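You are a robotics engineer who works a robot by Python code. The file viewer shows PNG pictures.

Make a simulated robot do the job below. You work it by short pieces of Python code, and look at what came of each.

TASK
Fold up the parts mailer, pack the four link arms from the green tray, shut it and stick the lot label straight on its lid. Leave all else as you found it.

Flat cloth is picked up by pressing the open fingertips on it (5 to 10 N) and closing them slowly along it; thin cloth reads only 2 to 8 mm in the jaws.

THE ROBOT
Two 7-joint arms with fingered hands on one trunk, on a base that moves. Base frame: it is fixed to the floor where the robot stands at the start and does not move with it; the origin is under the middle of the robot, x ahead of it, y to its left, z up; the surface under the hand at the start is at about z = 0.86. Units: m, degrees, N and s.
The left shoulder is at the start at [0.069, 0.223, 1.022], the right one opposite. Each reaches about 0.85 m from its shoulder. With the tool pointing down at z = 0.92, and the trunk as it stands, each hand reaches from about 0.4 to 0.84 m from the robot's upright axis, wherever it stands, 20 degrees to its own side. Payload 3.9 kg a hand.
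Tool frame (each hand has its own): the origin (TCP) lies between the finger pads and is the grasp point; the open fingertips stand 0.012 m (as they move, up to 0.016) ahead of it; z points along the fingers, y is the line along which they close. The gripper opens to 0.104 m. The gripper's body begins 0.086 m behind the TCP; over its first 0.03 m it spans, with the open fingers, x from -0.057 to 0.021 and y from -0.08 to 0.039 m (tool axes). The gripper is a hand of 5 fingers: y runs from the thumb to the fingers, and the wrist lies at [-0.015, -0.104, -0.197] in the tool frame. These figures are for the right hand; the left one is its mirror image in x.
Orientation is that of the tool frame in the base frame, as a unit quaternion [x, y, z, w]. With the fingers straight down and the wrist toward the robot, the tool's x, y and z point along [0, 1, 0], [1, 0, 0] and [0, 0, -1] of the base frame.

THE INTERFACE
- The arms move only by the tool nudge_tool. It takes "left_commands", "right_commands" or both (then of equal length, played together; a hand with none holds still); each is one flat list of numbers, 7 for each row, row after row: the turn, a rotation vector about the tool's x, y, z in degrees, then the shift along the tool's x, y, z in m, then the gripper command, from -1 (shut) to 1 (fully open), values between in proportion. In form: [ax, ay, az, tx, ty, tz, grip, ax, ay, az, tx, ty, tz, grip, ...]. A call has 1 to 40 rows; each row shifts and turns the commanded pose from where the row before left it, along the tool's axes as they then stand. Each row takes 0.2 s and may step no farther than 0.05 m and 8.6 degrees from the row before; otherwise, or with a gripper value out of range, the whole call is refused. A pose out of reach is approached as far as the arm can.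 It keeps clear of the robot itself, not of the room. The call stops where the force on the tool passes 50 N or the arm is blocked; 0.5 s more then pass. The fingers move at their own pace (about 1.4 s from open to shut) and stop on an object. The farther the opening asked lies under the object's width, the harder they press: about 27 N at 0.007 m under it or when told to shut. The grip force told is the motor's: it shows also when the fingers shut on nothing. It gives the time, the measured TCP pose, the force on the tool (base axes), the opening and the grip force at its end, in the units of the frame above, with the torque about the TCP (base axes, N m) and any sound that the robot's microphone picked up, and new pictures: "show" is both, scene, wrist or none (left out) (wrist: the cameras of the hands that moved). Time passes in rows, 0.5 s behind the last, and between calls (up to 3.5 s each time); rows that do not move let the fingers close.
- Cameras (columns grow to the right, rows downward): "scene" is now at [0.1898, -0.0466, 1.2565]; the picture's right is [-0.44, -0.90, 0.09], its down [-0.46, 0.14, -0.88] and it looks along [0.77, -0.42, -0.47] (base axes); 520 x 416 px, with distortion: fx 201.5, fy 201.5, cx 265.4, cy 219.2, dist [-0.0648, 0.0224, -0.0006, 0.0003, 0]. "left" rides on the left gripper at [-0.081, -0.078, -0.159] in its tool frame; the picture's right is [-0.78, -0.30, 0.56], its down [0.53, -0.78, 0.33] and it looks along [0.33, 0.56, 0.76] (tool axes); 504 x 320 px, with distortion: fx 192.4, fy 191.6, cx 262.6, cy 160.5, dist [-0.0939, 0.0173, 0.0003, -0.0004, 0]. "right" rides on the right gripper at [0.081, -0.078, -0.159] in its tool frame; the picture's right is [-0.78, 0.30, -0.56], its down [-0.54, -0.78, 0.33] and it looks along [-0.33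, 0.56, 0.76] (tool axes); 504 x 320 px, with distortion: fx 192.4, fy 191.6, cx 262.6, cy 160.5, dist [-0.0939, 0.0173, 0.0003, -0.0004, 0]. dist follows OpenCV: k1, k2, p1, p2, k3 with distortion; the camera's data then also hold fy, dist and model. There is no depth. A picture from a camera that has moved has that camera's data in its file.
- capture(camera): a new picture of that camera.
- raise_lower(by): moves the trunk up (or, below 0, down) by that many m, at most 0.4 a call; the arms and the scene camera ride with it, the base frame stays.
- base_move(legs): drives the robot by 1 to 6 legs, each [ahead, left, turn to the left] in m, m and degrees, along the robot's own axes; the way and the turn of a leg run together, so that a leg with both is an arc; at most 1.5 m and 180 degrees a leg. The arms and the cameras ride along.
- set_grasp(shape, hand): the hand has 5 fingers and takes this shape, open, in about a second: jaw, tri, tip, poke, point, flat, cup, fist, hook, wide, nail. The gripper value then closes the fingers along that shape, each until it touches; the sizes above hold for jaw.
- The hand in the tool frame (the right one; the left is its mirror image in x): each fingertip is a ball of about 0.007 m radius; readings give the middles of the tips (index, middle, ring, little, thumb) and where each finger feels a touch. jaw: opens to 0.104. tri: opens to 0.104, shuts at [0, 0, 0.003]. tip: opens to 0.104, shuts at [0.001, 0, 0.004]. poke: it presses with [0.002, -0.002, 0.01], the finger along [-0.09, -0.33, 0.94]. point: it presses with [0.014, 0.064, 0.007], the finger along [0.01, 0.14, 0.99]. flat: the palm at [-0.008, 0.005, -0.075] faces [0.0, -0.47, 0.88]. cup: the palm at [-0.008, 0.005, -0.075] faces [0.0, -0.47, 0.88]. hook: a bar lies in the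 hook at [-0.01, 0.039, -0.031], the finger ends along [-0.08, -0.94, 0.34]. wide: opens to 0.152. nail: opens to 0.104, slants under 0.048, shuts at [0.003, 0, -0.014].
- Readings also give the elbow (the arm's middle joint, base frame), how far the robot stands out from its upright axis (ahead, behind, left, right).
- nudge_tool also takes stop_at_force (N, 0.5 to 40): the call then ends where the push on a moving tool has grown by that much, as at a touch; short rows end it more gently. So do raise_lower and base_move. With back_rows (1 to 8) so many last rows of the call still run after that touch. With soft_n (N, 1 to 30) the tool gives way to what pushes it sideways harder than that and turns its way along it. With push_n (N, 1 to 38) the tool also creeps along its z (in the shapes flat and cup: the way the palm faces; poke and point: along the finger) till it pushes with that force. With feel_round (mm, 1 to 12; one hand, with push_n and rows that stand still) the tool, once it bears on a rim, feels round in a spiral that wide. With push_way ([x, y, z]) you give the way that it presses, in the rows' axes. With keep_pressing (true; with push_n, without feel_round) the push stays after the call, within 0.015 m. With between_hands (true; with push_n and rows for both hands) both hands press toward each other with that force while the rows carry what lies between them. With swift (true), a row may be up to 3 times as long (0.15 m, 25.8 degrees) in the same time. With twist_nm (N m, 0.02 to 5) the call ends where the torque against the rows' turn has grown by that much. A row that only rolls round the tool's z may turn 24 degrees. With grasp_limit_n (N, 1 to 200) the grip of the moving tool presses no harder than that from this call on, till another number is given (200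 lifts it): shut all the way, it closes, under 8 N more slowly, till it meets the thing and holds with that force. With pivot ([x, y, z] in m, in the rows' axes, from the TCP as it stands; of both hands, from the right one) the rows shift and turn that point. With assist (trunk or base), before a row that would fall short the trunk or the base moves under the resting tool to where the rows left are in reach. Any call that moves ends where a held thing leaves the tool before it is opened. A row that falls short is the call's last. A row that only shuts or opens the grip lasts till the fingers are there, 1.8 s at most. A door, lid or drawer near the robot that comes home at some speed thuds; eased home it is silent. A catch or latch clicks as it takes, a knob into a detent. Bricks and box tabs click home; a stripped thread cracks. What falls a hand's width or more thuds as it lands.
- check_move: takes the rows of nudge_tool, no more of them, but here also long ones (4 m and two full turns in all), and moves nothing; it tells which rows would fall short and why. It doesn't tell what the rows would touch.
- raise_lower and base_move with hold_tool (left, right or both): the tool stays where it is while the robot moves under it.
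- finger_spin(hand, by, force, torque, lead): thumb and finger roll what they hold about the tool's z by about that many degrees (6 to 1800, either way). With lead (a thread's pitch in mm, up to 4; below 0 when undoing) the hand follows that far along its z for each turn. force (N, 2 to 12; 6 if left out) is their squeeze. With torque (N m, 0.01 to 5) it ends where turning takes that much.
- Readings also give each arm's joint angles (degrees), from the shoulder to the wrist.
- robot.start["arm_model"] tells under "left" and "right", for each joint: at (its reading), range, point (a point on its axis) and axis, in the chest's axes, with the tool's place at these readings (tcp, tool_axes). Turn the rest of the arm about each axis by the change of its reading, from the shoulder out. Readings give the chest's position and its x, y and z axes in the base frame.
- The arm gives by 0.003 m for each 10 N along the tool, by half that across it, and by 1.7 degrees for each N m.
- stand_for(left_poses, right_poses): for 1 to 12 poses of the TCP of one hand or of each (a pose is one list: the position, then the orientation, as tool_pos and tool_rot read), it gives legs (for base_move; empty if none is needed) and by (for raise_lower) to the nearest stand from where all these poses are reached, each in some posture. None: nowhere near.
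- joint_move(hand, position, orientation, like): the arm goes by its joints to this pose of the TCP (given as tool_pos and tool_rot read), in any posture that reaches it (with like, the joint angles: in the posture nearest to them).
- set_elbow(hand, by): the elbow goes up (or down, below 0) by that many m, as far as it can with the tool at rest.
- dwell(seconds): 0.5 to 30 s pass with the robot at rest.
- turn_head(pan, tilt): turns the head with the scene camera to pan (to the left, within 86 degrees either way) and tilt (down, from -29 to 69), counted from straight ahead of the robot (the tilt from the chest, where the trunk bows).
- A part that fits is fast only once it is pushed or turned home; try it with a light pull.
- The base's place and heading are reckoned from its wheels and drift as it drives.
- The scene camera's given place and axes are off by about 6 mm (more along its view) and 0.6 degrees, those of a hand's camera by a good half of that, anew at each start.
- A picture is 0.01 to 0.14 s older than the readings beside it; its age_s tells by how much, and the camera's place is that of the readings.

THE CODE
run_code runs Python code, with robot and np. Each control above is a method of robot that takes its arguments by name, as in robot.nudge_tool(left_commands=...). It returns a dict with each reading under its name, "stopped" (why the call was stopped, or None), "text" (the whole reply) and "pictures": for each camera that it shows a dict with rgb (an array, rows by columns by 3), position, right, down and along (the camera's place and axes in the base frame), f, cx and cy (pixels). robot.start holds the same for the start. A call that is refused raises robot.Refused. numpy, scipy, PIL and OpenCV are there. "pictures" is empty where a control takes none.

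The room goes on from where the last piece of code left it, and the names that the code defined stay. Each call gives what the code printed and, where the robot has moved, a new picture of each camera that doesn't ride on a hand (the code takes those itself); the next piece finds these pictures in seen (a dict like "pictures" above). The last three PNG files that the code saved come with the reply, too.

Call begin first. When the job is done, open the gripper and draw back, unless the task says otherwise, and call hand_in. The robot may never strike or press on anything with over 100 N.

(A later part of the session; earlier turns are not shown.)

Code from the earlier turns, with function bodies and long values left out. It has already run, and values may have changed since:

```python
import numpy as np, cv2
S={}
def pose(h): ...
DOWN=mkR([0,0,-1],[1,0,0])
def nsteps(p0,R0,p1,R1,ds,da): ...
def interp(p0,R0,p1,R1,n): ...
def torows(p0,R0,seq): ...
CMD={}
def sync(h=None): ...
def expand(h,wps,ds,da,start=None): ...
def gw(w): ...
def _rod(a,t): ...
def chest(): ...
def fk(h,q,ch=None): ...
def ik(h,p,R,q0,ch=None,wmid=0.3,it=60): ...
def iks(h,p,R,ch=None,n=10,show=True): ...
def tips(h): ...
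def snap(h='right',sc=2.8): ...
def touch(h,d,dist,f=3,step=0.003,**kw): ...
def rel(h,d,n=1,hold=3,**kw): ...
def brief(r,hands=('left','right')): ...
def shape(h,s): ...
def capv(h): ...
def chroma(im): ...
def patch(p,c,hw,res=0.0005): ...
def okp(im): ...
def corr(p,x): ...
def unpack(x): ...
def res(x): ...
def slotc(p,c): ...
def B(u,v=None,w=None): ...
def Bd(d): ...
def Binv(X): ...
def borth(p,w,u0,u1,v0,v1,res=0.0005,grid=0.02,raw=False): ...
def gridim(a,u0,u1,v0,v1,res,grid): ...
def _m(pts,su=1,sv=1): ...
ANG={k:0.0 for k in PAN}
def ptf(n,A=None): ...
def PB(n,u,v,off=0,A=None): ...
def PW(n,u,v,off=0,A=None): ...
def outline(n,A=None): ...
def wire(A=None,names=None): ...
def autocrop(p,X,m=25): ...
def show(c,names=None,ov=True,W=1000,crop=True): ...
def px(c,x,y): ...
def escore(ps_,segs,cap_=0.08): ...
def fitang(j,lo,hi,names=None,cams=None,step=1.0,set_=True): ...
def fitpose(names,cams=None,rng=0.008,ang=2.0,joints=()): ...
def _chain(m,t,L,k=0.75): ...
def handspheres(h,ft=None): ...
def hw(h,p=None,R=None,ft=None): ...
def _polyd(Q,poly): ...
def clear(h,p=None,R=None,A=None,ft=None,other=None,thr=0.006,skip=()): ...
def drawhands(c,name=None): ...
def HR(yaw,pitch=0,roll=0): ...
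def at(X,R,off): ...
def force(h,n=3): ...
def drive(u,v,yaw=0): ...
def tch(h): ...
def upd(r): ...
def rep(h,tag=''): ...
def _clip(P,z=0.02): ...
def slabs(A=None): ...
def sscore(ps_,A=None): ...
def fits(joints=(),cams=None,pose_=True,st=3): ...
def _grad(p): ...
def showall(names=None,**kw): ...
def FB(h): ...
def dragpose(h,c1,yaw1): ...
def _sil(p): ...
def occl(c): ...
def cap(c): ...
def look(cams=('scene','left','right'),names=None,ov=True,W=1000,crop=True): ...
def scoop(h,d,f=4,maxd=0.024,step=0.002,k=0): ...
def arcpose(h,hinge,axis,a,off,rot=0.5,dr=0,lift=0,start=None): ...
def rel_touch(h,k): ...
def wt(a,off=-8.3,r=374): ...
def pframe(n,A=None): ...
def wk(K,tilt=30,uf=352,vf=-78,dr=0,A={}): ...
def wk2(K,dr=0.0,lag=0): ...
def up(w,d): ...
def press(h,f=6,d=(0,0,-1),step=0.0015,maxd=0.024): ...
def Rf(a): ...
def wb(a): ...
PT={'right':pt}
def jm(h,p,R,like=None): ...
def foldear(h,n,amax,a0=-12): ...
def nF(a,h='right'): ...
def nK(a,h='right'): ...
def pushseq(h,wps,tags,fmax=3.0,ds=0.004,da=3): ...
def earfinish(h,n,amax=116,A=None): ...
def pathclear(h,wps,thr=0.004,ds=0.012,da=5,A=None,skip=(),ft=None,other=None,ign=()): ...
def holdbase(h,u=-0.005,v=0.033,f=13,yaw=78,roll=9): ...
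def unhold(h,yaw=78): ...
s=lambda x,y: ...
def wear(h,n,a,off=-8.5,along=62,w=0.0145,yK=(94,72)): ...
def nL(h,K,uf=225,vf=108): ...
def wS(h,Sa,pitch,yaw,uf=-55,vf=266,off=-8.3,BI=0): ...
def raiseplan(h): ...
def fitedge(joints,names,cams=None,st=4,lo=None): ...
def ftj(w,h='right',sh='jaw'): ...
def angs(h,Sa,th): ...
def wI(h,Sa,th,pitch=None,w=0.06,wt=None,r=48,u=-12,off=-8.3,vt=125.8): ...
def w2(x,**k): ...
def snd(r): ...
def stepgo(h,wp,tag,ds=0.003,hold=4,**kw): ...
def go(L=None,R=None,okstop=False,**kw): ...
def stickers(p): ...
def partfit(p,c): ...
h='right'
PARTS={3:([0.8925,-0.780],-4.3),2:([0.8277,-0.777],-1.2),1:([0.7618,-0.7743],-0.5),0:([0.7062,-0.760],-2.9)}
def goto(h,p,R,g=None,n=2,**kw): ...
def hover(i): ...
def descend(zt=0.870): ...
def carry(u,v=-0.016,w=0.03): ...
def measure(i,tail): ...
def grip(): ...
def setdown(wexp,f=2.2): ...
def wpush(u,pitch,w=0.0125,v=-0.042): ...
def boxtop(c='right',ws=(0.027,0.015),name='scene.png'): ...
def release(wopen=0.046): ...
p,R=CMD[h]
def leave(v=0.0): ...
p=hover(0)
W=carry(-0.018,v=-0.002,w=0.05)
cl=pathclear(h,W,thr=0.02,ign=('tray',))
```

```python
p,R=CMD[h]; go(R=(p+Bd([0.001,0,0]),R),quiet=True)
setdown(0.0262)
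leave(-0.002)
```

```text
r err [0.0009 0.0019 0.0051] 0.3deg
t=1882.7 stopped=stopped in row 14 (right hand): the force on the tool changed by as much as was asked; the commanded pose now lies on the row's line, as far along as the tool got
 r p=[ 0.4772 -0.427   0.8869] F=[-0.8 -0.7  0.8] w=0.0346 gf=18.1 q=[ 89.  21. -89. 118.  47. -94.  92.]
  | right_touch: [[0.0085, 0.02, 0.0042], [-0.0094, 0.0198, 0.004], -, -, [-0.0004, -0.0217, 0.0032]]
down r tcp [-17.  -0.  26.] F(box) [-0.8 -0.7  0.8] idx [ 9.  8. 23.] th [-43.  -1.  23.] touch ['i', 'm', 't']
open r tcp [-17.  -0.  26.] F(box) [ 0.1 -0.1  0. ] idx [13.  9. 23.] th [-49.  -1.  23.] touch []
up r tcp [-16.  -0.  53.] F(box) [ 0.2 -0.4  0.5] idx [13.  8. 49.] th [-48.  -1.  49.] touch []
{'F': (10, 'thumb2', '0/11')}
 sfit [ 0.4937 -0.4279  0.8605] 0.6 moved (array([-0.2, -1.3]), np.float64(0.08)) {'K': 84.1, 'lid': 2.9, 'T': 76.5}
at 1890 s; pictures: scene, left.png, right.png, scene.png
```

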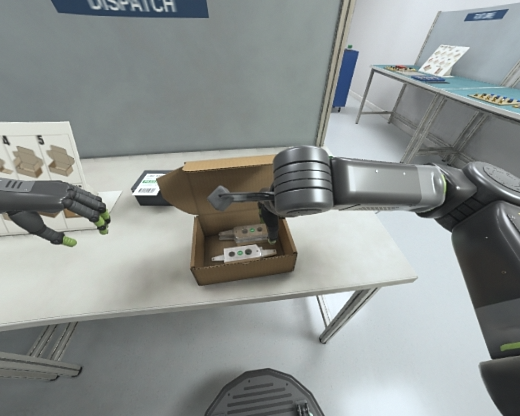

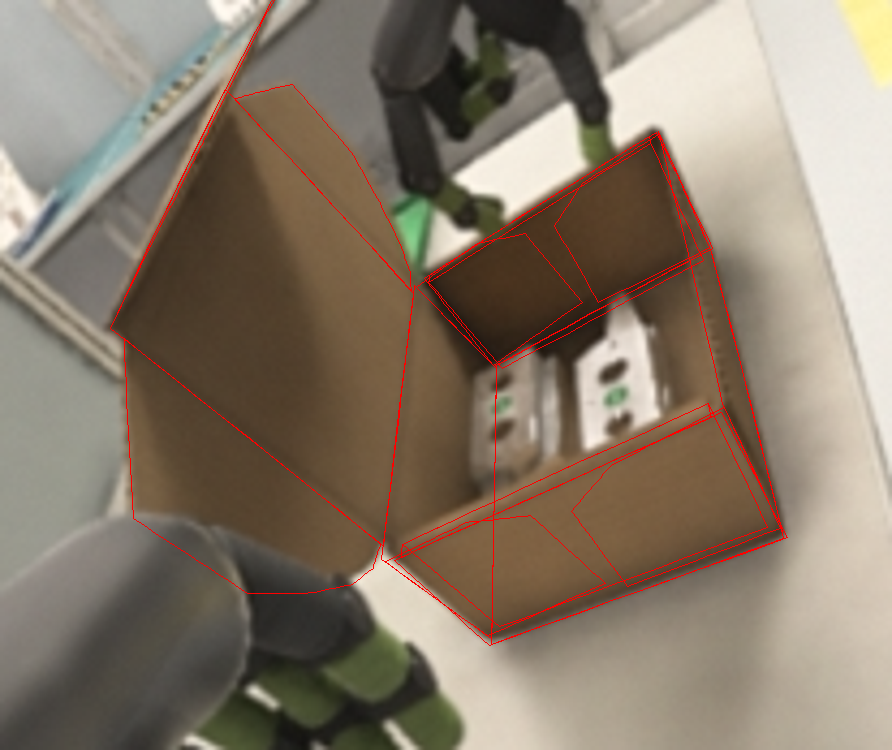

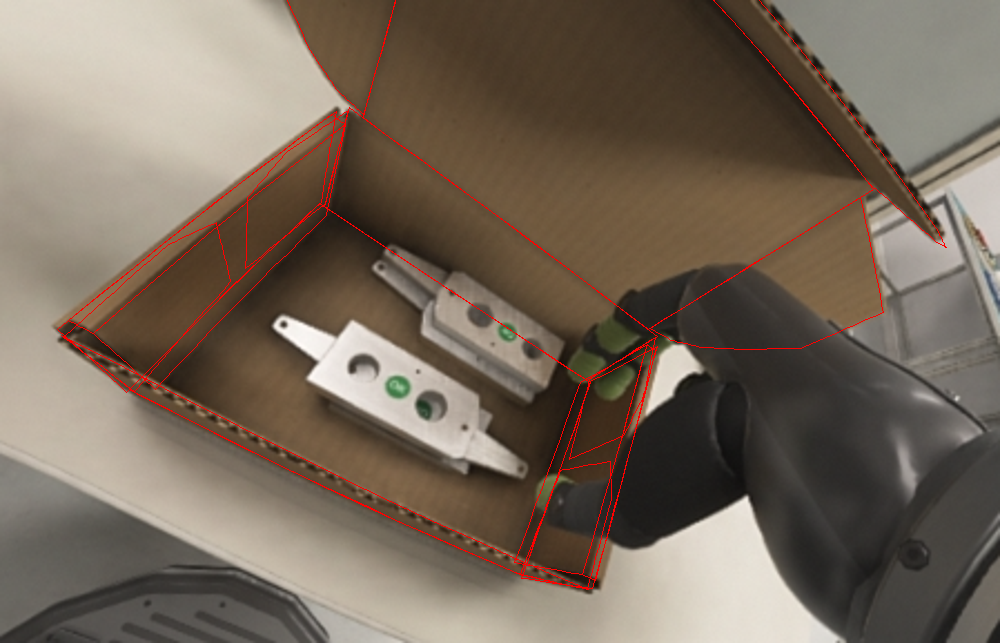

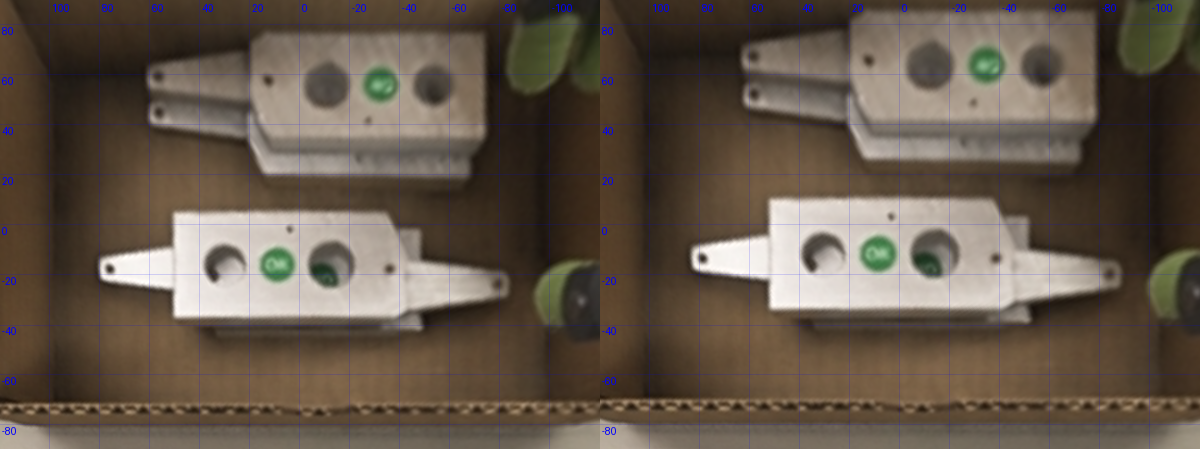

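```python
W=[(B(-0.025,-0.30,0.13),HR(30,5)),(B(-0.02,-0.33,0.17),HR(70,20))]
cl=pathclear('right',W,thr=0.015); print(cl); assert all(c[0]>2 for c in cl.values())
go(R=W,ds=0.022,quiet=True,free=True)
shape('right','point'); go(R=(None,None),quiet=True,hold=2); PT['right']=np.array(S['right_fingertips'][0]); print(PT)
r=upd(robot.turn_head(pan=0,tilt=35))
def wD(h,a,K=90,lid=8,off=-8.5,lever=57,s_=80,pitch=35):
    s=1 if h=='left' else -1; n='DL' if s>0 else 'DR'
    R=HR(-s*np.interp(a,[0,115],[96,66]),pitch)
    return (at(PW(n,158+s_,s*(105+lever),off,{n:a,'K':K,'lid':lid}),R,PT[h]),R)
DSEQ=[(-14,84,3),(0,84,3),(3,88,5),(7,90,8),(14,90,11),(24,90,11),(35,90,11),(47,90,10),(60,90,9),(73,90,8),(86,90,7),(97,90,6),(106,90,5),(114,90,4)]
q=S['right_joint angles']
for a,K,l in DSEQ:
    w=wD('right',a,K,l); q,e,mg,pts=ik('right',*w,q); print(a,clear('right',*w,A={'DR':max(a,0),'K':K,'lid':l},thr=0.015),np.round(q),round(mg),round(e,4))
WL=[(B(-0.04,0.20,0.13),HR(-85,4)),(B(-0.03,0.113,0.11),HR(-90,0,3)),(B(-0.03,0.113,0.05),HR(-90,0,0))]
print(pathclear('left',WL,thr=0.015),S['left_shape'],S['left_gripper_width']); go(L=WL,check=True)
```

```text
{}
{'right': array([0.0132, 0.0592, 0.0032]), 'left': array([-0.0133,  0.0642, -0.0007])}
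-14 {'DR': '14 index3'} [  83.   23.  -36.   24.  114. -108.  -88.] 7 0.0
0 {'DR': '0 index3'} [  79.   27.  -37.   35.  118. -105.  -83.] 10 0.0
3 {'DR': '0 index3'} [  74.   32.  -36.   47.  121. -102.  -78.] 13 0.0
7 {'DR': '0 index3'} [ 70.  35. -34.  55. 122. -99. -74.] 16 0.0
14 {'DR': '0 index3'} [ 66.  37. -31.  62. 122. -96. -71.] 19 0.0
24 {'DR': '0 index3'} [ 61.  40. -27.  70. 121. -93. -67.] 22 0.0
35 {'DR': '0 index3'} [ 56.  41. -24.  77. 119. -89. -63.] 26 0.0
47 {'DR': '0 index3'} [ 51.  42. -20.  84. 117. -86. -59.] 29 0.0
60 {'DR': '0 index3'} [ 46.  43. -16.  91. 115. -82. -55.] 33 0.0
73 {'DR': '0 index3'} [ 43.  43. -14.  97. 112. -78. -50.] 37 0.0
86 {'DR': '0 index3'} [ 40.  43. -12. 102. 108. -74. -45.] 41 0.0
97 {'DR': '0 index3'} [ 38.  43. -12. 106. 105. -70. -41.] 38 0.0
106 {'DR': '0 index3'} [ 38.  43. -13. 109. 102. -67. -38.] 35 0.0
114 {'DR': '0 index3'} [ 38.  43. -14. 111.  99. -65. -34.] 33 0.0
{} jaw 0.0429
CHECK: every row is in reach
at 1899 s; pictures: scene
```

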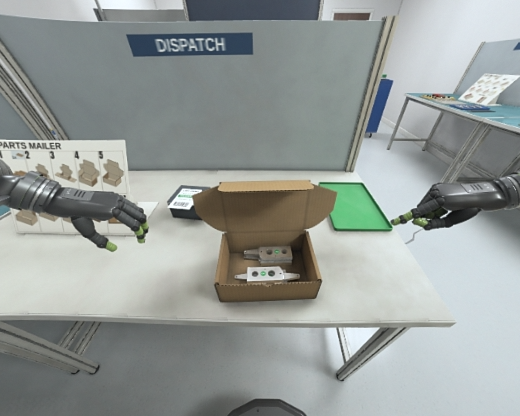

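```python
def wD(h,a,K=90,lid=8,off=-8.5,lever=57,s_=80,pitch=35):
    s=1 if h=='left' else -1; n='DL' if s>0 else 'DR'
    R=HR(-s*np.interp(a,[0,115],[90,66]),pitch)
    return (at(PW(n,158+s_,s*(105+lever),off,{n:a,'K':K,'lid':lid}),R,PT[h]),R)
def holdwall(h,u=-0.03,f=10,roll=0):
    s=1 if h=='left' else -1; k=h[0].upper()
    W=[(B(u-0.01,s*0.20,0.13),HR(-s*85,4,s*roll)),(B(u,s*0.113,0.11),HR(-s*90,0,s*(roll+3))),(B(u,s*0.113,0.052),HR(-s*90,0,s*roll))]
    cl=pathclear(h,W,thr=0.015); print(cl); assert all(c[0]>2 for c in cl.values())
    go(**{k:W[:2]},ds=0.02,quiet=True,free=True,hold=1)
    r=go(**{k:W[2]},ds=0.006,quiet=True,free=True,stop_at_force=3); assert not r['stopped']
    goto(h,*W[2])
    go(**{k:(None,None,gw(0.0))},quiet=True,hold=8,grasp_limit_n=20); rep(h); print(S[h+'_gripper_width'])
    press(h,f,maxd=0.012); rep(h)
holdwall('left')
look(); fits((),pose_=True)
h='right'; w0=wD(h,-14,84,3)
W=[(w0[0]+Bd([-0.02,-0.05,0.01]),w0[1]),(w0[0]+Bd([0,-0.04,0.0]),w0[1]),w0]
cl=pathclear(h,W,thr=0.015); print(cl); assert all(c[0]>2 for c in cl.values())
go(R=W[:2],ds=0.02,quiet=True,free=True); go(R=W[2],ds=0.01,quiet=True,free=True,hold=2); rep(h)
sub=DSEQ[1:7]
ok=pushseq(h,[wD(h,*x) for x in sub],sub,fmax=4.5,ds=0.004)
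rep('left')
ANG.update(DR=35,K=90,lid=11)
look(); fits(('K','lid','DR'),pose_=True); showall()
```

```text
{}
 l tcp [-30. 113.  51.] F(box) [-0.6 -0.4  0. ] idx [-33. 107.  48.] th [-30. 125.  49.] touch ['i', 'm', 'r', 'l', 't']
0.0005
 press left went 0.0075 F [-0.86  1.55 13.57] p(box) [-0.0302  0.1125  0.0496] [[-0.0035, 0.0009, 0.0042], [0.011, 0.0018, 0.0036], [0.0277, 0.002, 0.0006], [0.0434, 0.0021, -0.0116], [0.0001, -0.0079, 0.0026]]
 l tcp [-30. 112.  50.] F(box) [-0.8  1.6 13.6] idx [-33. 107.  46.] th [-30. 124.  48.] touch ['i', 'm', 'r', 'l', 't']
 sfit [ 0.4947 -0.4249  0.8605] 0.9 moved (array([1., 3.]), np.float64(0.3)) {}
{'DR': (12, 'index2', '18/20')}
 r tcp [ 124. -210.  129.] F(box) [0.6 0.6 0. ] idx [ 110. -159.  165.] th [ 106. -200.  167.] touch []
(0, 84, 3) r tcp [ 110. -213.  131.] F(box) [ 0.1 -0.2 -0.2] idx [  96. -162.  168.] th [  92. -203.  170.] touch []
(3, 88, 5) r tcp [  94. -212.  131.] F(box) [ 0.8  0.4 -0.1] idx [  80. -161.  167.] th [  76. -202.  169.] touch ['i']
(7, 90, 8) r tcp [  78. -212.  129.] F(box) [ 1.3  0.4 -0.4] idx [  66. -161.  165.] th [  61. -202.  167.] touch ['i']
(14, 90, 11) r tcp [  67. -214.  129.] F(box) [ 2. -0.  0.] idx [  57. -162.  165.] th [  50. -203.  168.] touch ['i']
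(24, 90, 11) r tcp [  55. -212.  128.] F(box) [ 2.3 -0.7  0.1] idx [  46. -161.  163.] th [  39. -200.  167.] touch ['i']
(35, 90, 11) r tcp [  43. -209.  125.] F(box) [ 2.1 -0.8 -0.2] idx [  35. -156.  162.] th [  26. -197.  163.] touch ['i']
 l tcp [-31. 109.  49.] F(box) [-1.5  0.1 12.4] idx [-34. 104.  46.] th [-30. 122.  45.] touch ['i', 'm', 'r', 'l', 't']
 sfit [ 0.4948 -0.4256  0.8605] 0.75 moved (array([ 0.2, -0.7]), np.float64(-0.16)) {'K': 88.1, 'lid': 17.6, 'DR': 30.7}
at 1927 s; pictures: scene, scene.png, left.png, right.png
```

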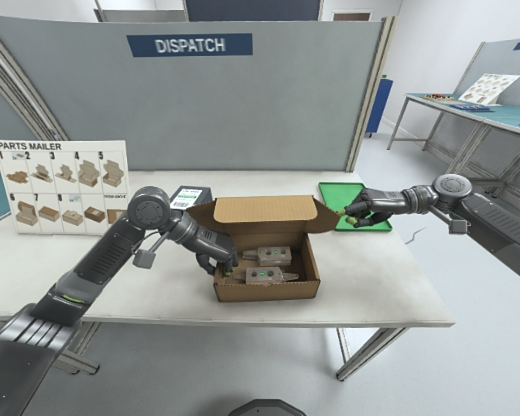

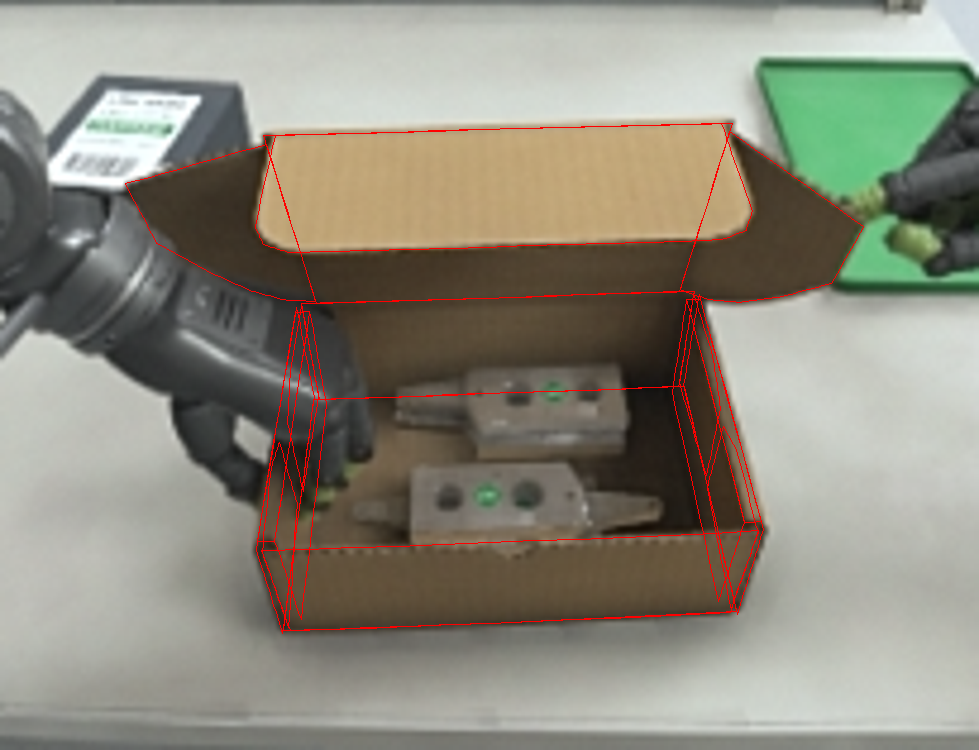

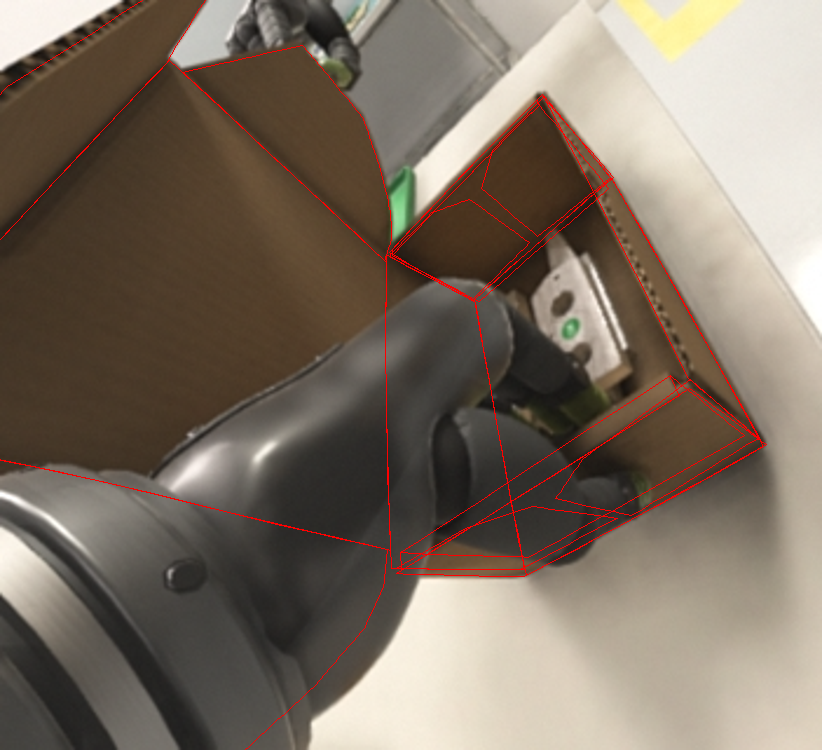

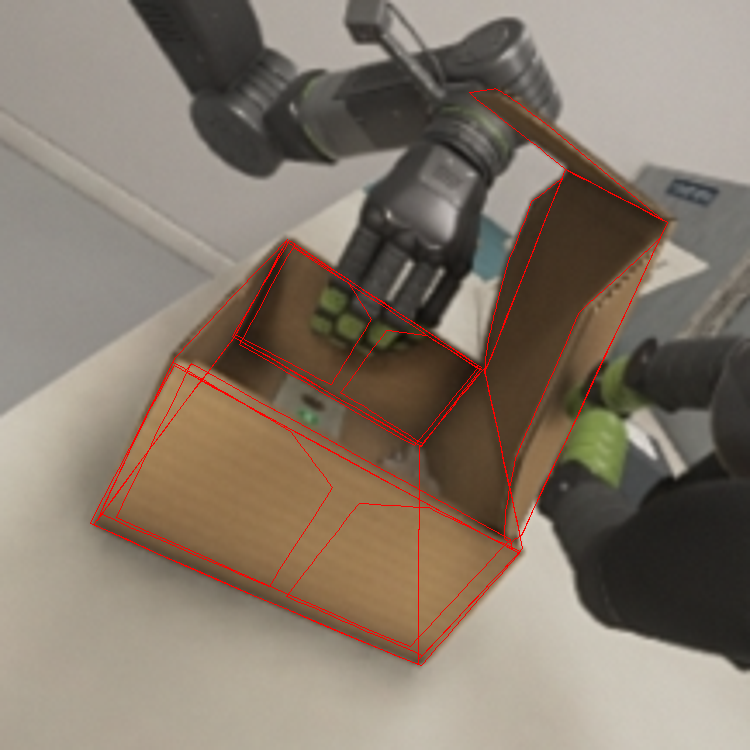

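```python
print(clear('left',thr=0.04,skip=('index3','middle3','ring3','little3','thumb3')))
sub=[(44,88,17),(56,88,16),(68,88,14.5),(80,88,13),(91,88,11.5)]
ok=pushseq(h,[wD(h,*x) for x in sub],sub,fmax=4.5,ds=0.004)
rep('left')
ANG.update(DR=88,K=88,lid=12)
look(); fits(('K','lid','DR'),pose_=True); showall()
```

```text
{'F': '32 index1', 'lid': '34 little1', 'T': '40 wrist', 'FL': '6 thumb2', 'KL': '9 little2', 'SL': '6 thumb2', 'BL': '1 little2', 'IL': '0 little2', 'DL': '25 wrist'}
(44, 88, 17) r tcp [  32. -204.  120.] F(box) [ 2.5 -0.7  0.4] idx [  26. -151.  157.] th [  16. -191.  158.] touch ['i']
(56, 88, 16) r tcp [  21. -197.  120.] F(box) [ 1.1 -1.8  0.6] idx [  19. -145.  156.] th [   6. -184.  159.] touch ['i']
(68, 88, 14.5) r tcp [  13. -188.  120.] F(box) [ 1.2 -1.6  0.5] idx [  12. -135.  155.] th [  -1. -174.  158.] touch ['i']
(80, 88, 13) r tcp [   8. -176.  120.] F(box) [ 0.6 -1.5  0.5] idx [   9. -123.  155.] th [  -6. -162.  158.] touch ['i']
(91, 88, 11.5) r tcp [   4. -165.  122.] F(box) [ 0.4 -1.8  0.2] idx [   7. -112.  159.] th [  -9. -149.  161.] touch ['i']
 l tcp [-31. 110.  49.] F(box) [-0.1  0.3 11.9] idx [-34. 104.  46.] th [-30. 123.  45.] touch ['i', 'm', 'r', 'l', 't']
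 sfit [ 0.4945 -0.4253  0.8605] 0.92 moved (array([-0.4,  0.3]), np.float64(0.17)) {'K': 88.2, 'lid': 13.1, 'DR': 90.5}
at 1935 s; pictures: scene, scene.png, left.png, right.png
```

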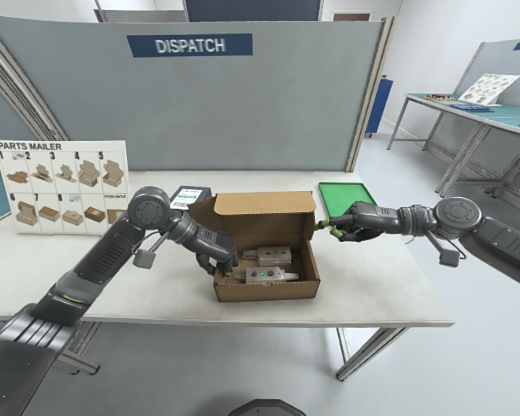

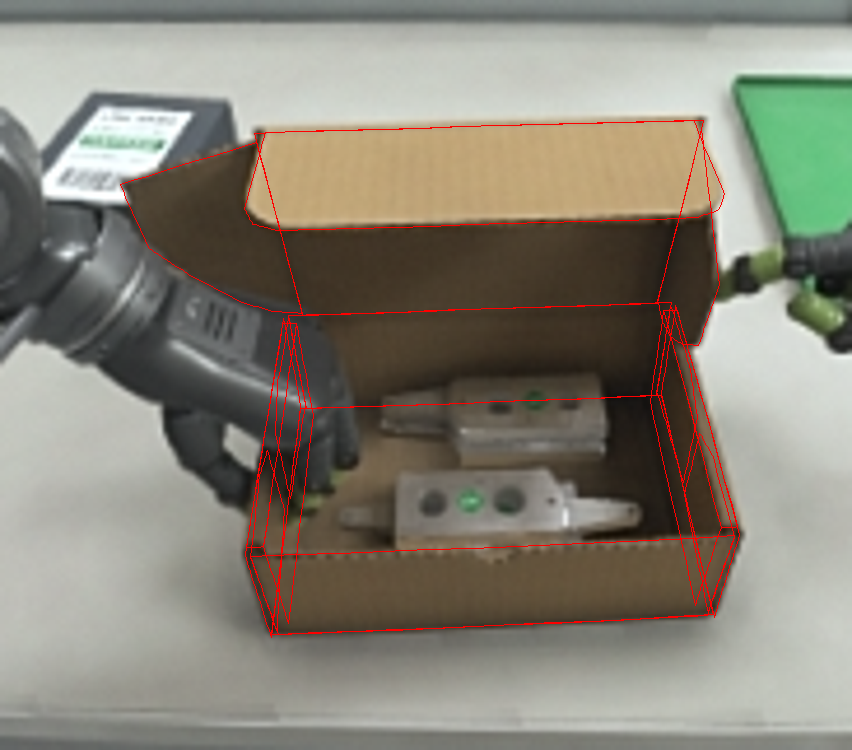

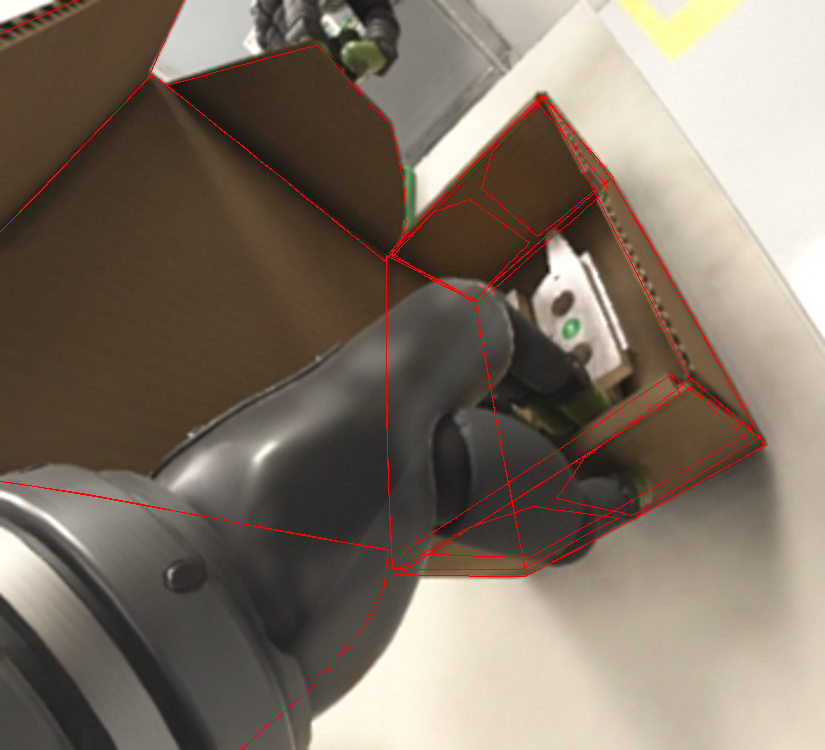

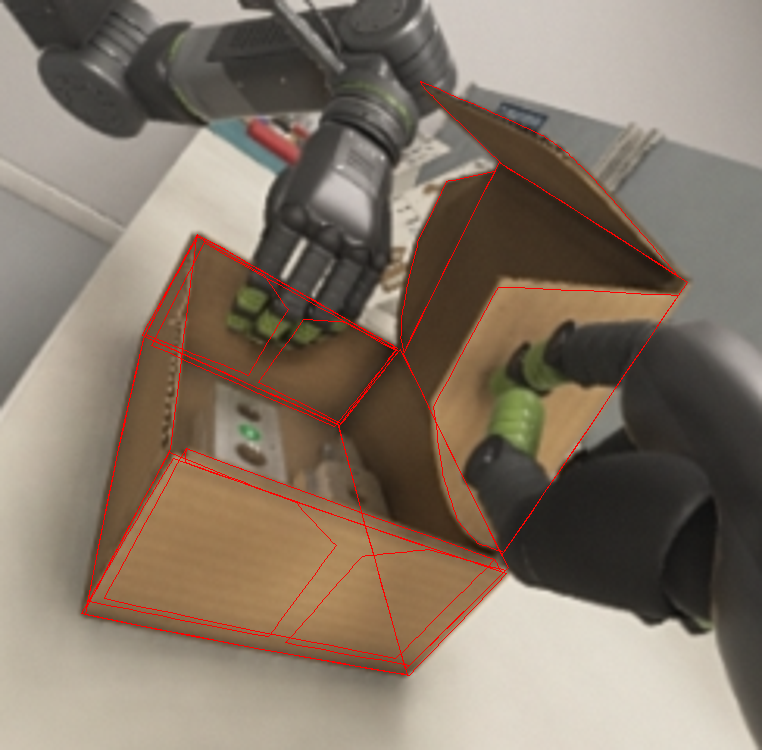

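```python
sub=[(100,88,11.5),(108,88,10.5),(115,88,9.5)]
print([clear(h,*wD(h,*x),A={'DR':x[0],'K':88,'lid':13},thr=0.025) for x in sub])
ok=pushseq(h,[wD(h,*x) for x in sub],sub,fmax=4.5,ds=0.004)
ANG.update(DR=113,K=88,lid=10)
look(); fits(('K','lid','DR'),pose_=False)
go(R=[wD(h,*x) for x in [(104,88,10),(92,88,10),(80,88,10),(68,88,10)]],ds=0.005,da=4,quiet=True,hold=2)
w=CMD[h]; go(R=[(w[0]+Bd([-0.005,-0.03,0]),w[1]),(B(-0.04,-0.28,0.16),HR(78,15))],ds=0.015,quiet=True,free=True)
ANG.update(DR=85)
look(); fits(('K','lid','DR','T'),pose_=True); fitang('DR',70,100,step=0.5); showall()
```

```text
[{'DR': '-1 index3'}, {'DR': '-2 index3'}, {'DR': '-3 index3'}]
(100, 88, 11.5) r tcp [   3. -154.  121.] F(box) [ 0.1 -1.4  0.3] idx [   9. -102.  157.] th [ -10. -139.  159.] touch ['i']
(108, 88, 10.5) r tcp [   3. -148.  122.] F(box) [-0.1 -1.5  0.3] idx [  9. -95. 158.] th [ -10. -132.  160.] touch ['i']
(115, 88, 9.5) r tcp [   5. -140.  124.] F(box) [ 0.1 -1.5 -0.3] idx [ 13. -88. 160.] th [  -7. -124.  162.] touch ['i']
 sfit [ 0.4945 -0.4253  0.8605] 0.92 moved  {'K': 87.9, 'lid': 7.5, 'DR': 112.9}
 sfit [ 0.4955 -0.4259  0.8605] 1.09 moved (array([ 1. , -0.6]), np.float64(0.17)) {'K': 88.7, 'lid': 5.8, 'DR': 81.9, 'T': 75.8}
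 fit DR [(79.5, 1.77), (100.0, 0.89)]
at 1945 s; pictures: scene, scene.png, left.png, right.png
```

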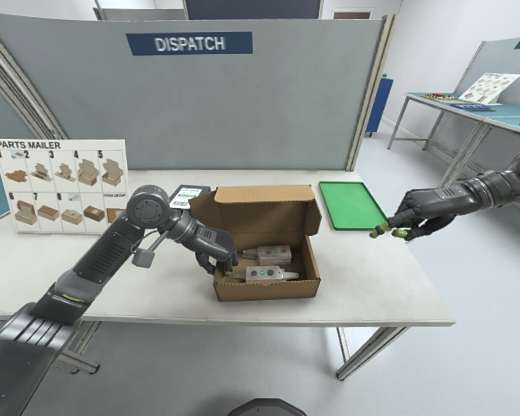

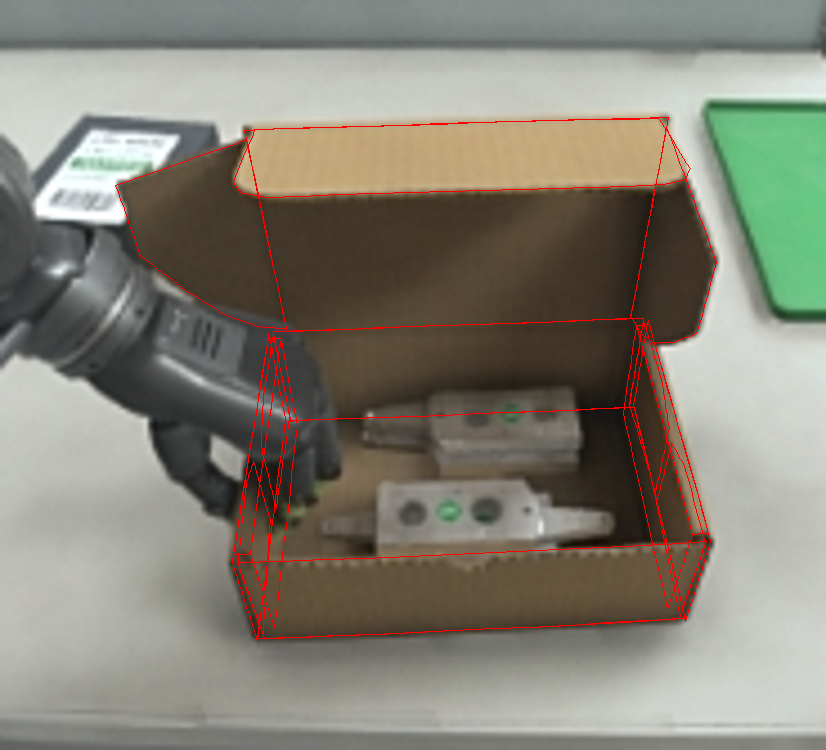

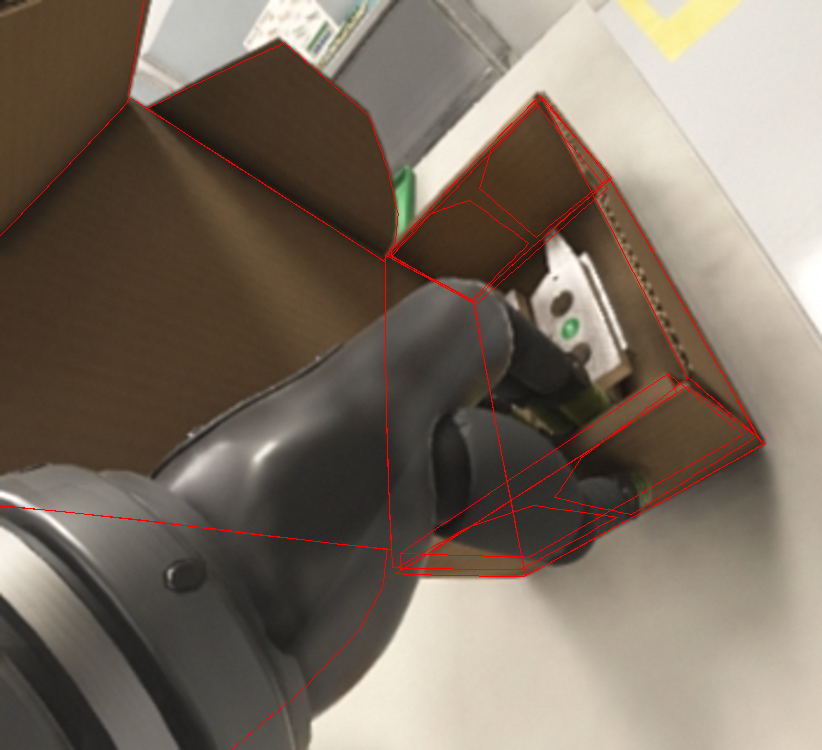

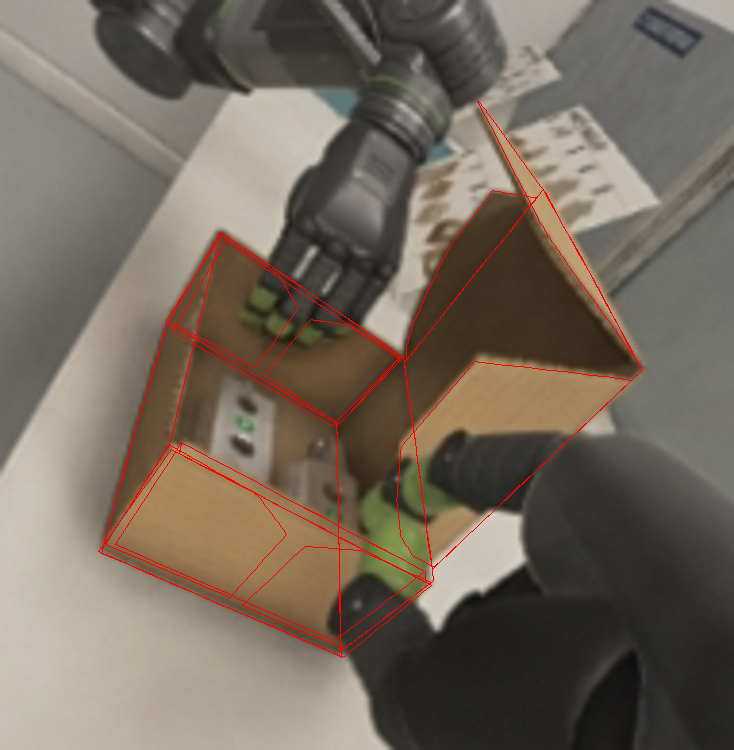

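```python
w0=wD(h,66,88.5,6)
W=[(w0[0]+Bd([-0.005,-0.025,0]),w0[1]),w0]
cl=pathclear(h,W,thr=0.012); print(cl); assert all(c[0]>2 for c in cl.values())
go(R=W,ds=0.012,quiet=True,free=True,hold=2)
sub=[(80,88.5,6),(95,88.5,6),(108,88,6),(116,88,5.5),(123,88,5)]
print(clear(h,*wD(h,*sub[-1]),A={'DR':123,'K':88,'lid':6},thr=0.025))
ok=pushseq(h,[wD(h,*x) for x in sub],sub,fmax=4.5,ds=0.004)
ANG.update(DR=121,K=88,lid=5)
look(); fits(('K','lid','DR'),pose_=False)
go(R=[wD(h,*x) for x in [(110,88,6),(98,88,6),(86,88,6),(74,88,6)]],ds=0.005,da=4,quiet=True,hold=2)
w=CMD[h]; go(R=[(w[0]+Bd([-0.005,-0.03,0]),w[1]),(B(-0.05,-0.26,0.15),HR(80,8))],ds=0.015,quiet=True,free=True)
ANG.update(DR=87)
look(); fits(('K','lid','DR','T'),pose_=True); fitang('DR',70,100,step=0.5); showall()
```

```text
{}
{'DR': '-1 index3'}
(80, 88.5, 6) r tcp [  16. -176.  127.] F(box) [ 0.4  0.2 -0. ] idx [  17. -123.  164.] th [   2. -161.  166.] touch []
(95, 88.5, 6) r tcp [  11. -161.  125.] F(box) [-0.2 -0.4  0.1] idx [  16. -108.  160.] th [  -3. -145.  164.] touch ['i']
(108, 88, 6) r tcp [  10. -147.  126.] F(box) [ 0.1 -0.8  0.2] idx [ 17. -94. 163.] th [  -3. -131.  165.] touch ['i']
(116, 88, 5.5) r tcp [  12. -139.  128.] F(box) [-0.7 -1.7  0.1] idx [ 21. -86. 164.] th [   0. -122.  166.] touch ['i']
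(123, 88, 5) r tcp [  14. -133.  127.] F(box) [-0.9 -1.3  0.6] idx [ 23. -80. 164.] th [   2. -116.  166.] touch ['i']
 sfit [ 0.4955 -0.4259  0.8605] 1.09 moved  {'K': 87.1, 'lid': 6.6, 'DR': 123.0}
 sfit [ 0.4961 -0.4258  0.8605] 1.18 moved (array([0.6, 0.1]), np.float64(0.09)) {'K': 87.5, 'lid': 6.6, 'DR': 92.8, 'T': 74.9}
 fit DR [(90.5, 1.63), (73.0, 0.99)]
at 1961 s; pictures: scene, scene.png, left.png, right.png
```

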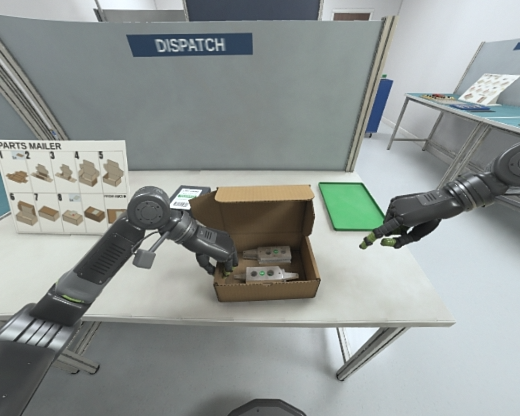

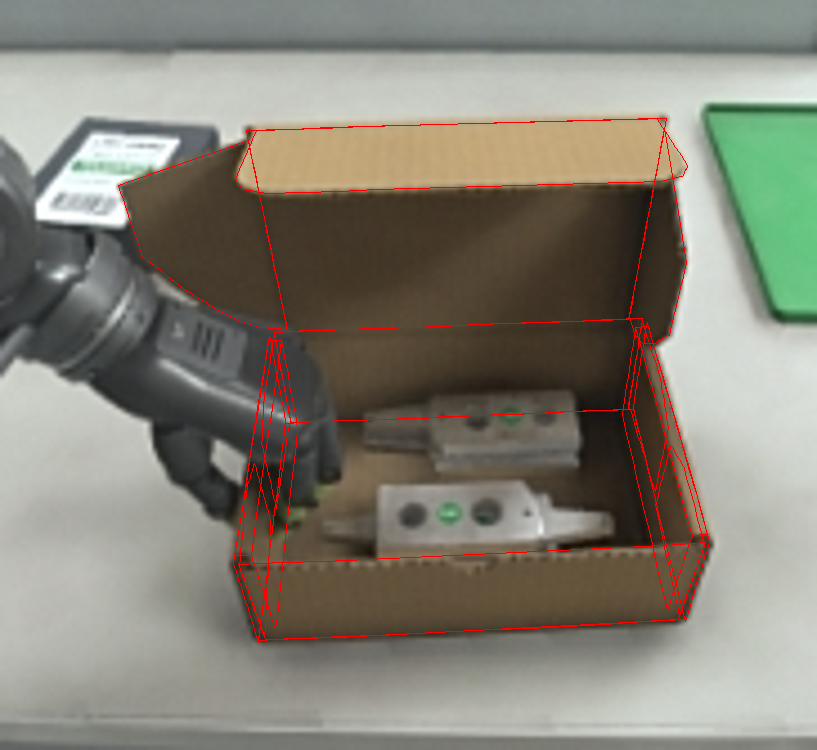

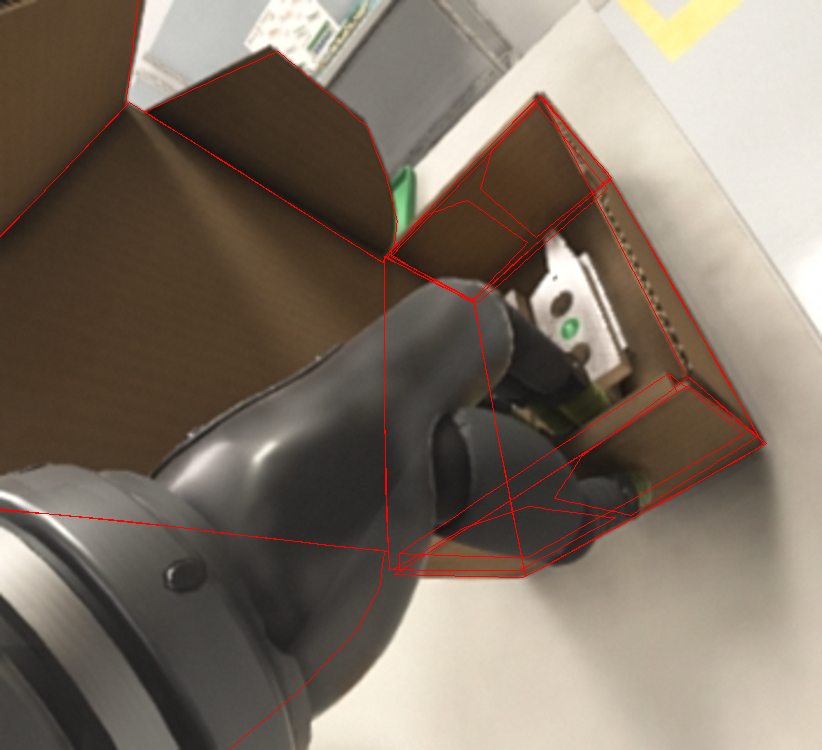

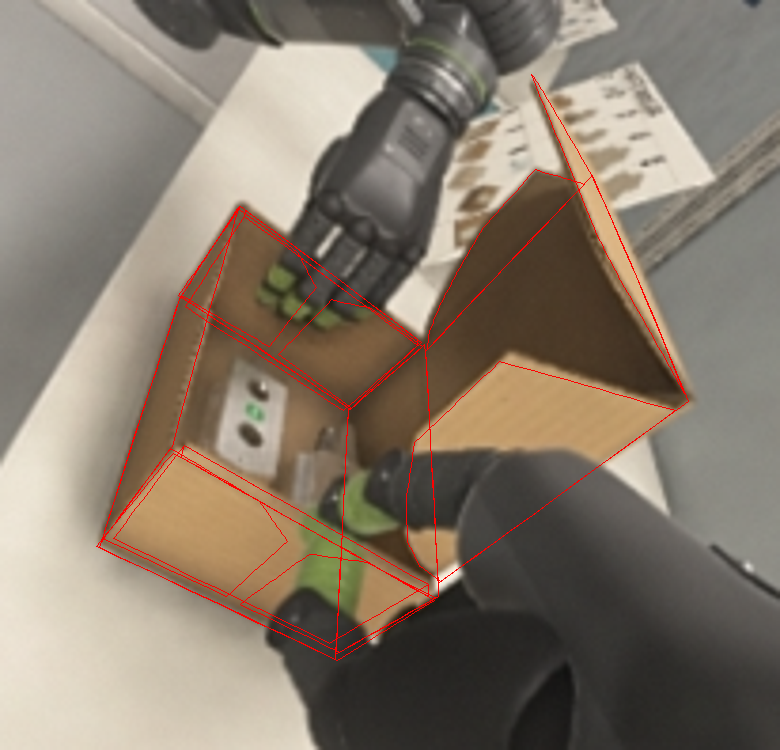

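```python
ANG['DR']=91.5
def unwall(h):
    s=1 if h=='left' else -1; k=h[0].upper()
    CMD[h]=(np.r_[CMD[h][0][:2],pose(h)[0][2]+0.0025],CMD[h][1]) if False else CMD[h]
    p,R=CMD[h]; dz=pose(h)[0][2]-p[2]
    go(**{k:(p+[0,0,dz+0.002],R)},ds=0.003,quiet=True,hold=2,okstop=True); rep(h)
    go(**{k:(None,None,gw(0.045))},quiet=True,hold=6,okstop=True); sync(h)
    p,R=CMD[h]; u=Binv(p)[0]
    W=[(B(u-0.003,s*0.114,0.108),R),(B(u-0.02,s*0.22,0.13),HR(-s*85,6,s*5))]
    cl=pathclear(h,W,thr=0.015); print(cl); assert all(c[0]>2 for c in cl.values())
    go(**{k:W},ds=0.012,quiet=True,free=True)
unwall('left')
shape('right','jaw'); go(R=(None,None,gw(0.045)),quiet=True,hold=5)
for u,roll in ((-0.05,0),(-0.052,10),(-0.054,18)):
    for ft in (ftj(0.045),ftj(0.012)):
        print(u,roll,clear('right',B(u,-0.113,0.052),HR(90,0,-roll),ft=ft,A={'K':88,'lid':19},thr=0.03,skip=('index3','middle3','ring3','little3','thumb3')))
```

```text
l tcp [-30. 112.  51.] F(box) [-0.4  0.1  0.4] idx [-33. 106.  48.] th [-30. 124.  48.] touch ['i', 'm', 'r', 'l', 't']
{}
-0.05 0 {'F': '12 index2', 'FR': '27 thumb1', 'SR': '25 thumb1', 'BR': '20 little2', 'IR': '20 little2', 'DR': '-14 palm'}
-0.05 0 {'F': '13 index2', 'FR': '15 index2', 'KR': '22 little2', 'SR': '13 thumb2', 'BR': '7 little2', 'IR': '7 little2', 'DR': '-14 palm'}
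-0.052 10 {'F': '5 index2', 'FR': '27 thumb1', 'SR': '24 thumb1', 'BR': '22 little2', 'IR': '22 little2', 'DR': '-2 palm'}
-0.052 10 {'F': '5 index2', 'FR': '15 index2', 'KR': '29 little2', 'SR': '13 thumb2', 'BR': '9 little2', 'IR': '9 little2', 'DR': '-2 palm'}
-0.054 18 {'F': '-2 index2', 'FR': '26 thumb1', 'SR': '23 thumb1', 'BR': '23 thumb1', 'IR': '23 little2', 'DR': '10 little1'}
-0.054 18 {'F': '-2 index1', 'FR': '15 index2', 'SR': '13 thumb2', 'BR': '11 little2', 'IR': '9 index2', 'DR': '10 little1'}
at 1973 s; pictures: scene
```

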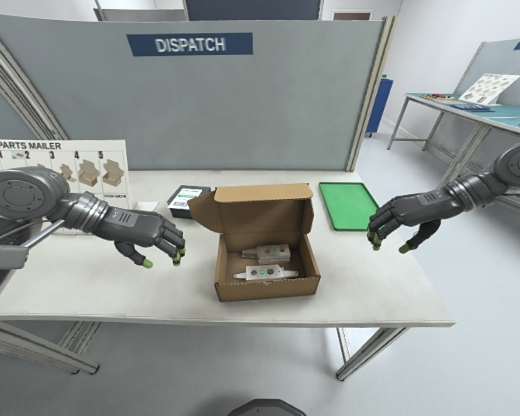

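```python
shape('left','point'); go(L=(None,None),quiet=True,hold=2); PT['left']=np.array(S['left_fingertips'][0]); print(PT)
for v,pi in ((-0.01,0),(-0.02,5)):
    p_,R_=B(-0.079,v,0.055),HR(0,pi); q,e,mg,pts=ik('right',p_,R_,[89,21,-89,118,47,-94,92]); print(np.round(q),round(mg),round(e,4))
    for ft,A in ((ftj(0.04),{}),(ftj(0.012),{'K':88,'lid':19}),(ftj(0.012),{'K':88,'lid':10,'DL':122})):
        print(v,pi,clear('right',p_,R_,ft=ft,A=A,thr=0.035,skip=('index3','middle3','ring3','little3','thumb3')))
WR=[(B(-0.085,-0.24,0.13),HR(45,0)),(B(-0.082,-0.10,0.12),HR(10,0)),(B(-0.079,-0.01,0.11),HR(0,0)),(B(-0.079,-0.01,0.055),HR(0,0))]
print(pathclear('right',WR,thr=0.02)); go(R=WR,check=True)
```

```text
{'right': array([0.0132, 0.0592, 0.0032]), 'left': array([-0.0147,  0.0621,  0.0002])}
[ 108.   20. -102.  130.   59.  -88.  109.] 14 0.0
-0.01 0 {'F': '24 little2'}
-0.01 0 {'F': '13 little2'}
-0.01 0 {'F': '13 little2'}
[ 107.   21. -103.  134.   52.  -91.  112.] 10 0.0
-0.02 5 {'F': '21 little2'}
-0.02 5 {'F': '10 little2'}
-0.02 5 {'F': '10 little2'}
{}
CHECK: every row is in reach
at 1975 s; pictures: scene
```

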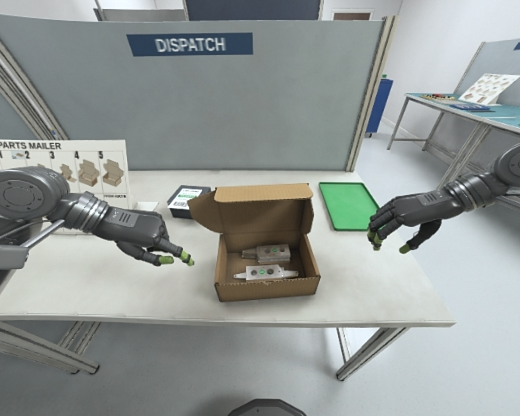

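```python
look(); fits(('K','lid'),pose_=True)
h='right'
WR=[(B(-0.085,-0.24,0.13),HR(45,0)),(B(-0.082,-0.10,0.12),HR(10,0)),(B(-0.079,-0.01,0.11),HR(0,0)),(B(-0.079,-0.01,0.056),HR(0,0))]
go(R=WR[:3],ds=0.02,quiet=True,free=True,hold=1)
r=go(R=WR[3],ds=0.006,quiet=True,free=True,stop_at_force=3); assert not r['stopped']
goto(h,*WR[3])
go(R=(None,None,-1),quiet=True,hold=8,grasp_limit_n=18); rep(h); print(S[h+'_gripper_width'])
press(h,10,maxd=0.012); rep(h)
look(); fits(('K','lid'),pose_=True)
h='left'; w0=wD(h,-13,87.5,6.5)
W=[(B(-0.02,0.30,0.15),HR(-88,30)),(w0[0]+Bd([-0.02,0.05,0.01]),w0[1]),(w0[0]+Bd([0,0.04,0.0]),w0[1]),w0]
cl=pathclear(h,W,thr=0.02); print(cl); go(L=W,check=True)
showall()
```

```text
sfit [ 0.5005 -0.4235  0.8605] 3.31 moved (array([4.4, 2.2]), np.float64(2.13)) {'K': 86.6, 'lid': 8.6}
 r tcp [-80.  -9.  54.] F(box) [0.5 0.2 0. ] idx [-76.  -4.  51.] th [-89.  -8.  51.] touch ['i', 'm', 'r', 'l', 't']
0.0
 press right went 0.0075 F [-0.72 -1.61 12.18] p(box) [-0.08   -0.0088  0.0533] [[0.0058, 0.0002, 0.0044], [-0.01, -0.0003, 0.0041], [-0.0271, -0.0006, 0.0001], [-0.0427, -0.0023, -0.0117], [0.0012, -0.0026, 0.0022]]
 r tcp [-80.  -9.  53.] F(box) [-0.8 -1.6 12.2] idx [-76.  -3.  49.] th [-89.  -8.  50.] touch ['i', 'm', 'r', 'l', 't']
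 sfit [ 0.4988 -0.4236  0.8605] 2.74 moved (array([-1.7,  0.1]), np.float64(-0.57)) {'K': 86.9, 'lid': 8.6}
{'DL': (14, 'index3', '22/25')}
CHECK: every row is in reach
at 1991 s; pictures: scene, scene.png, left.png, right.png
```

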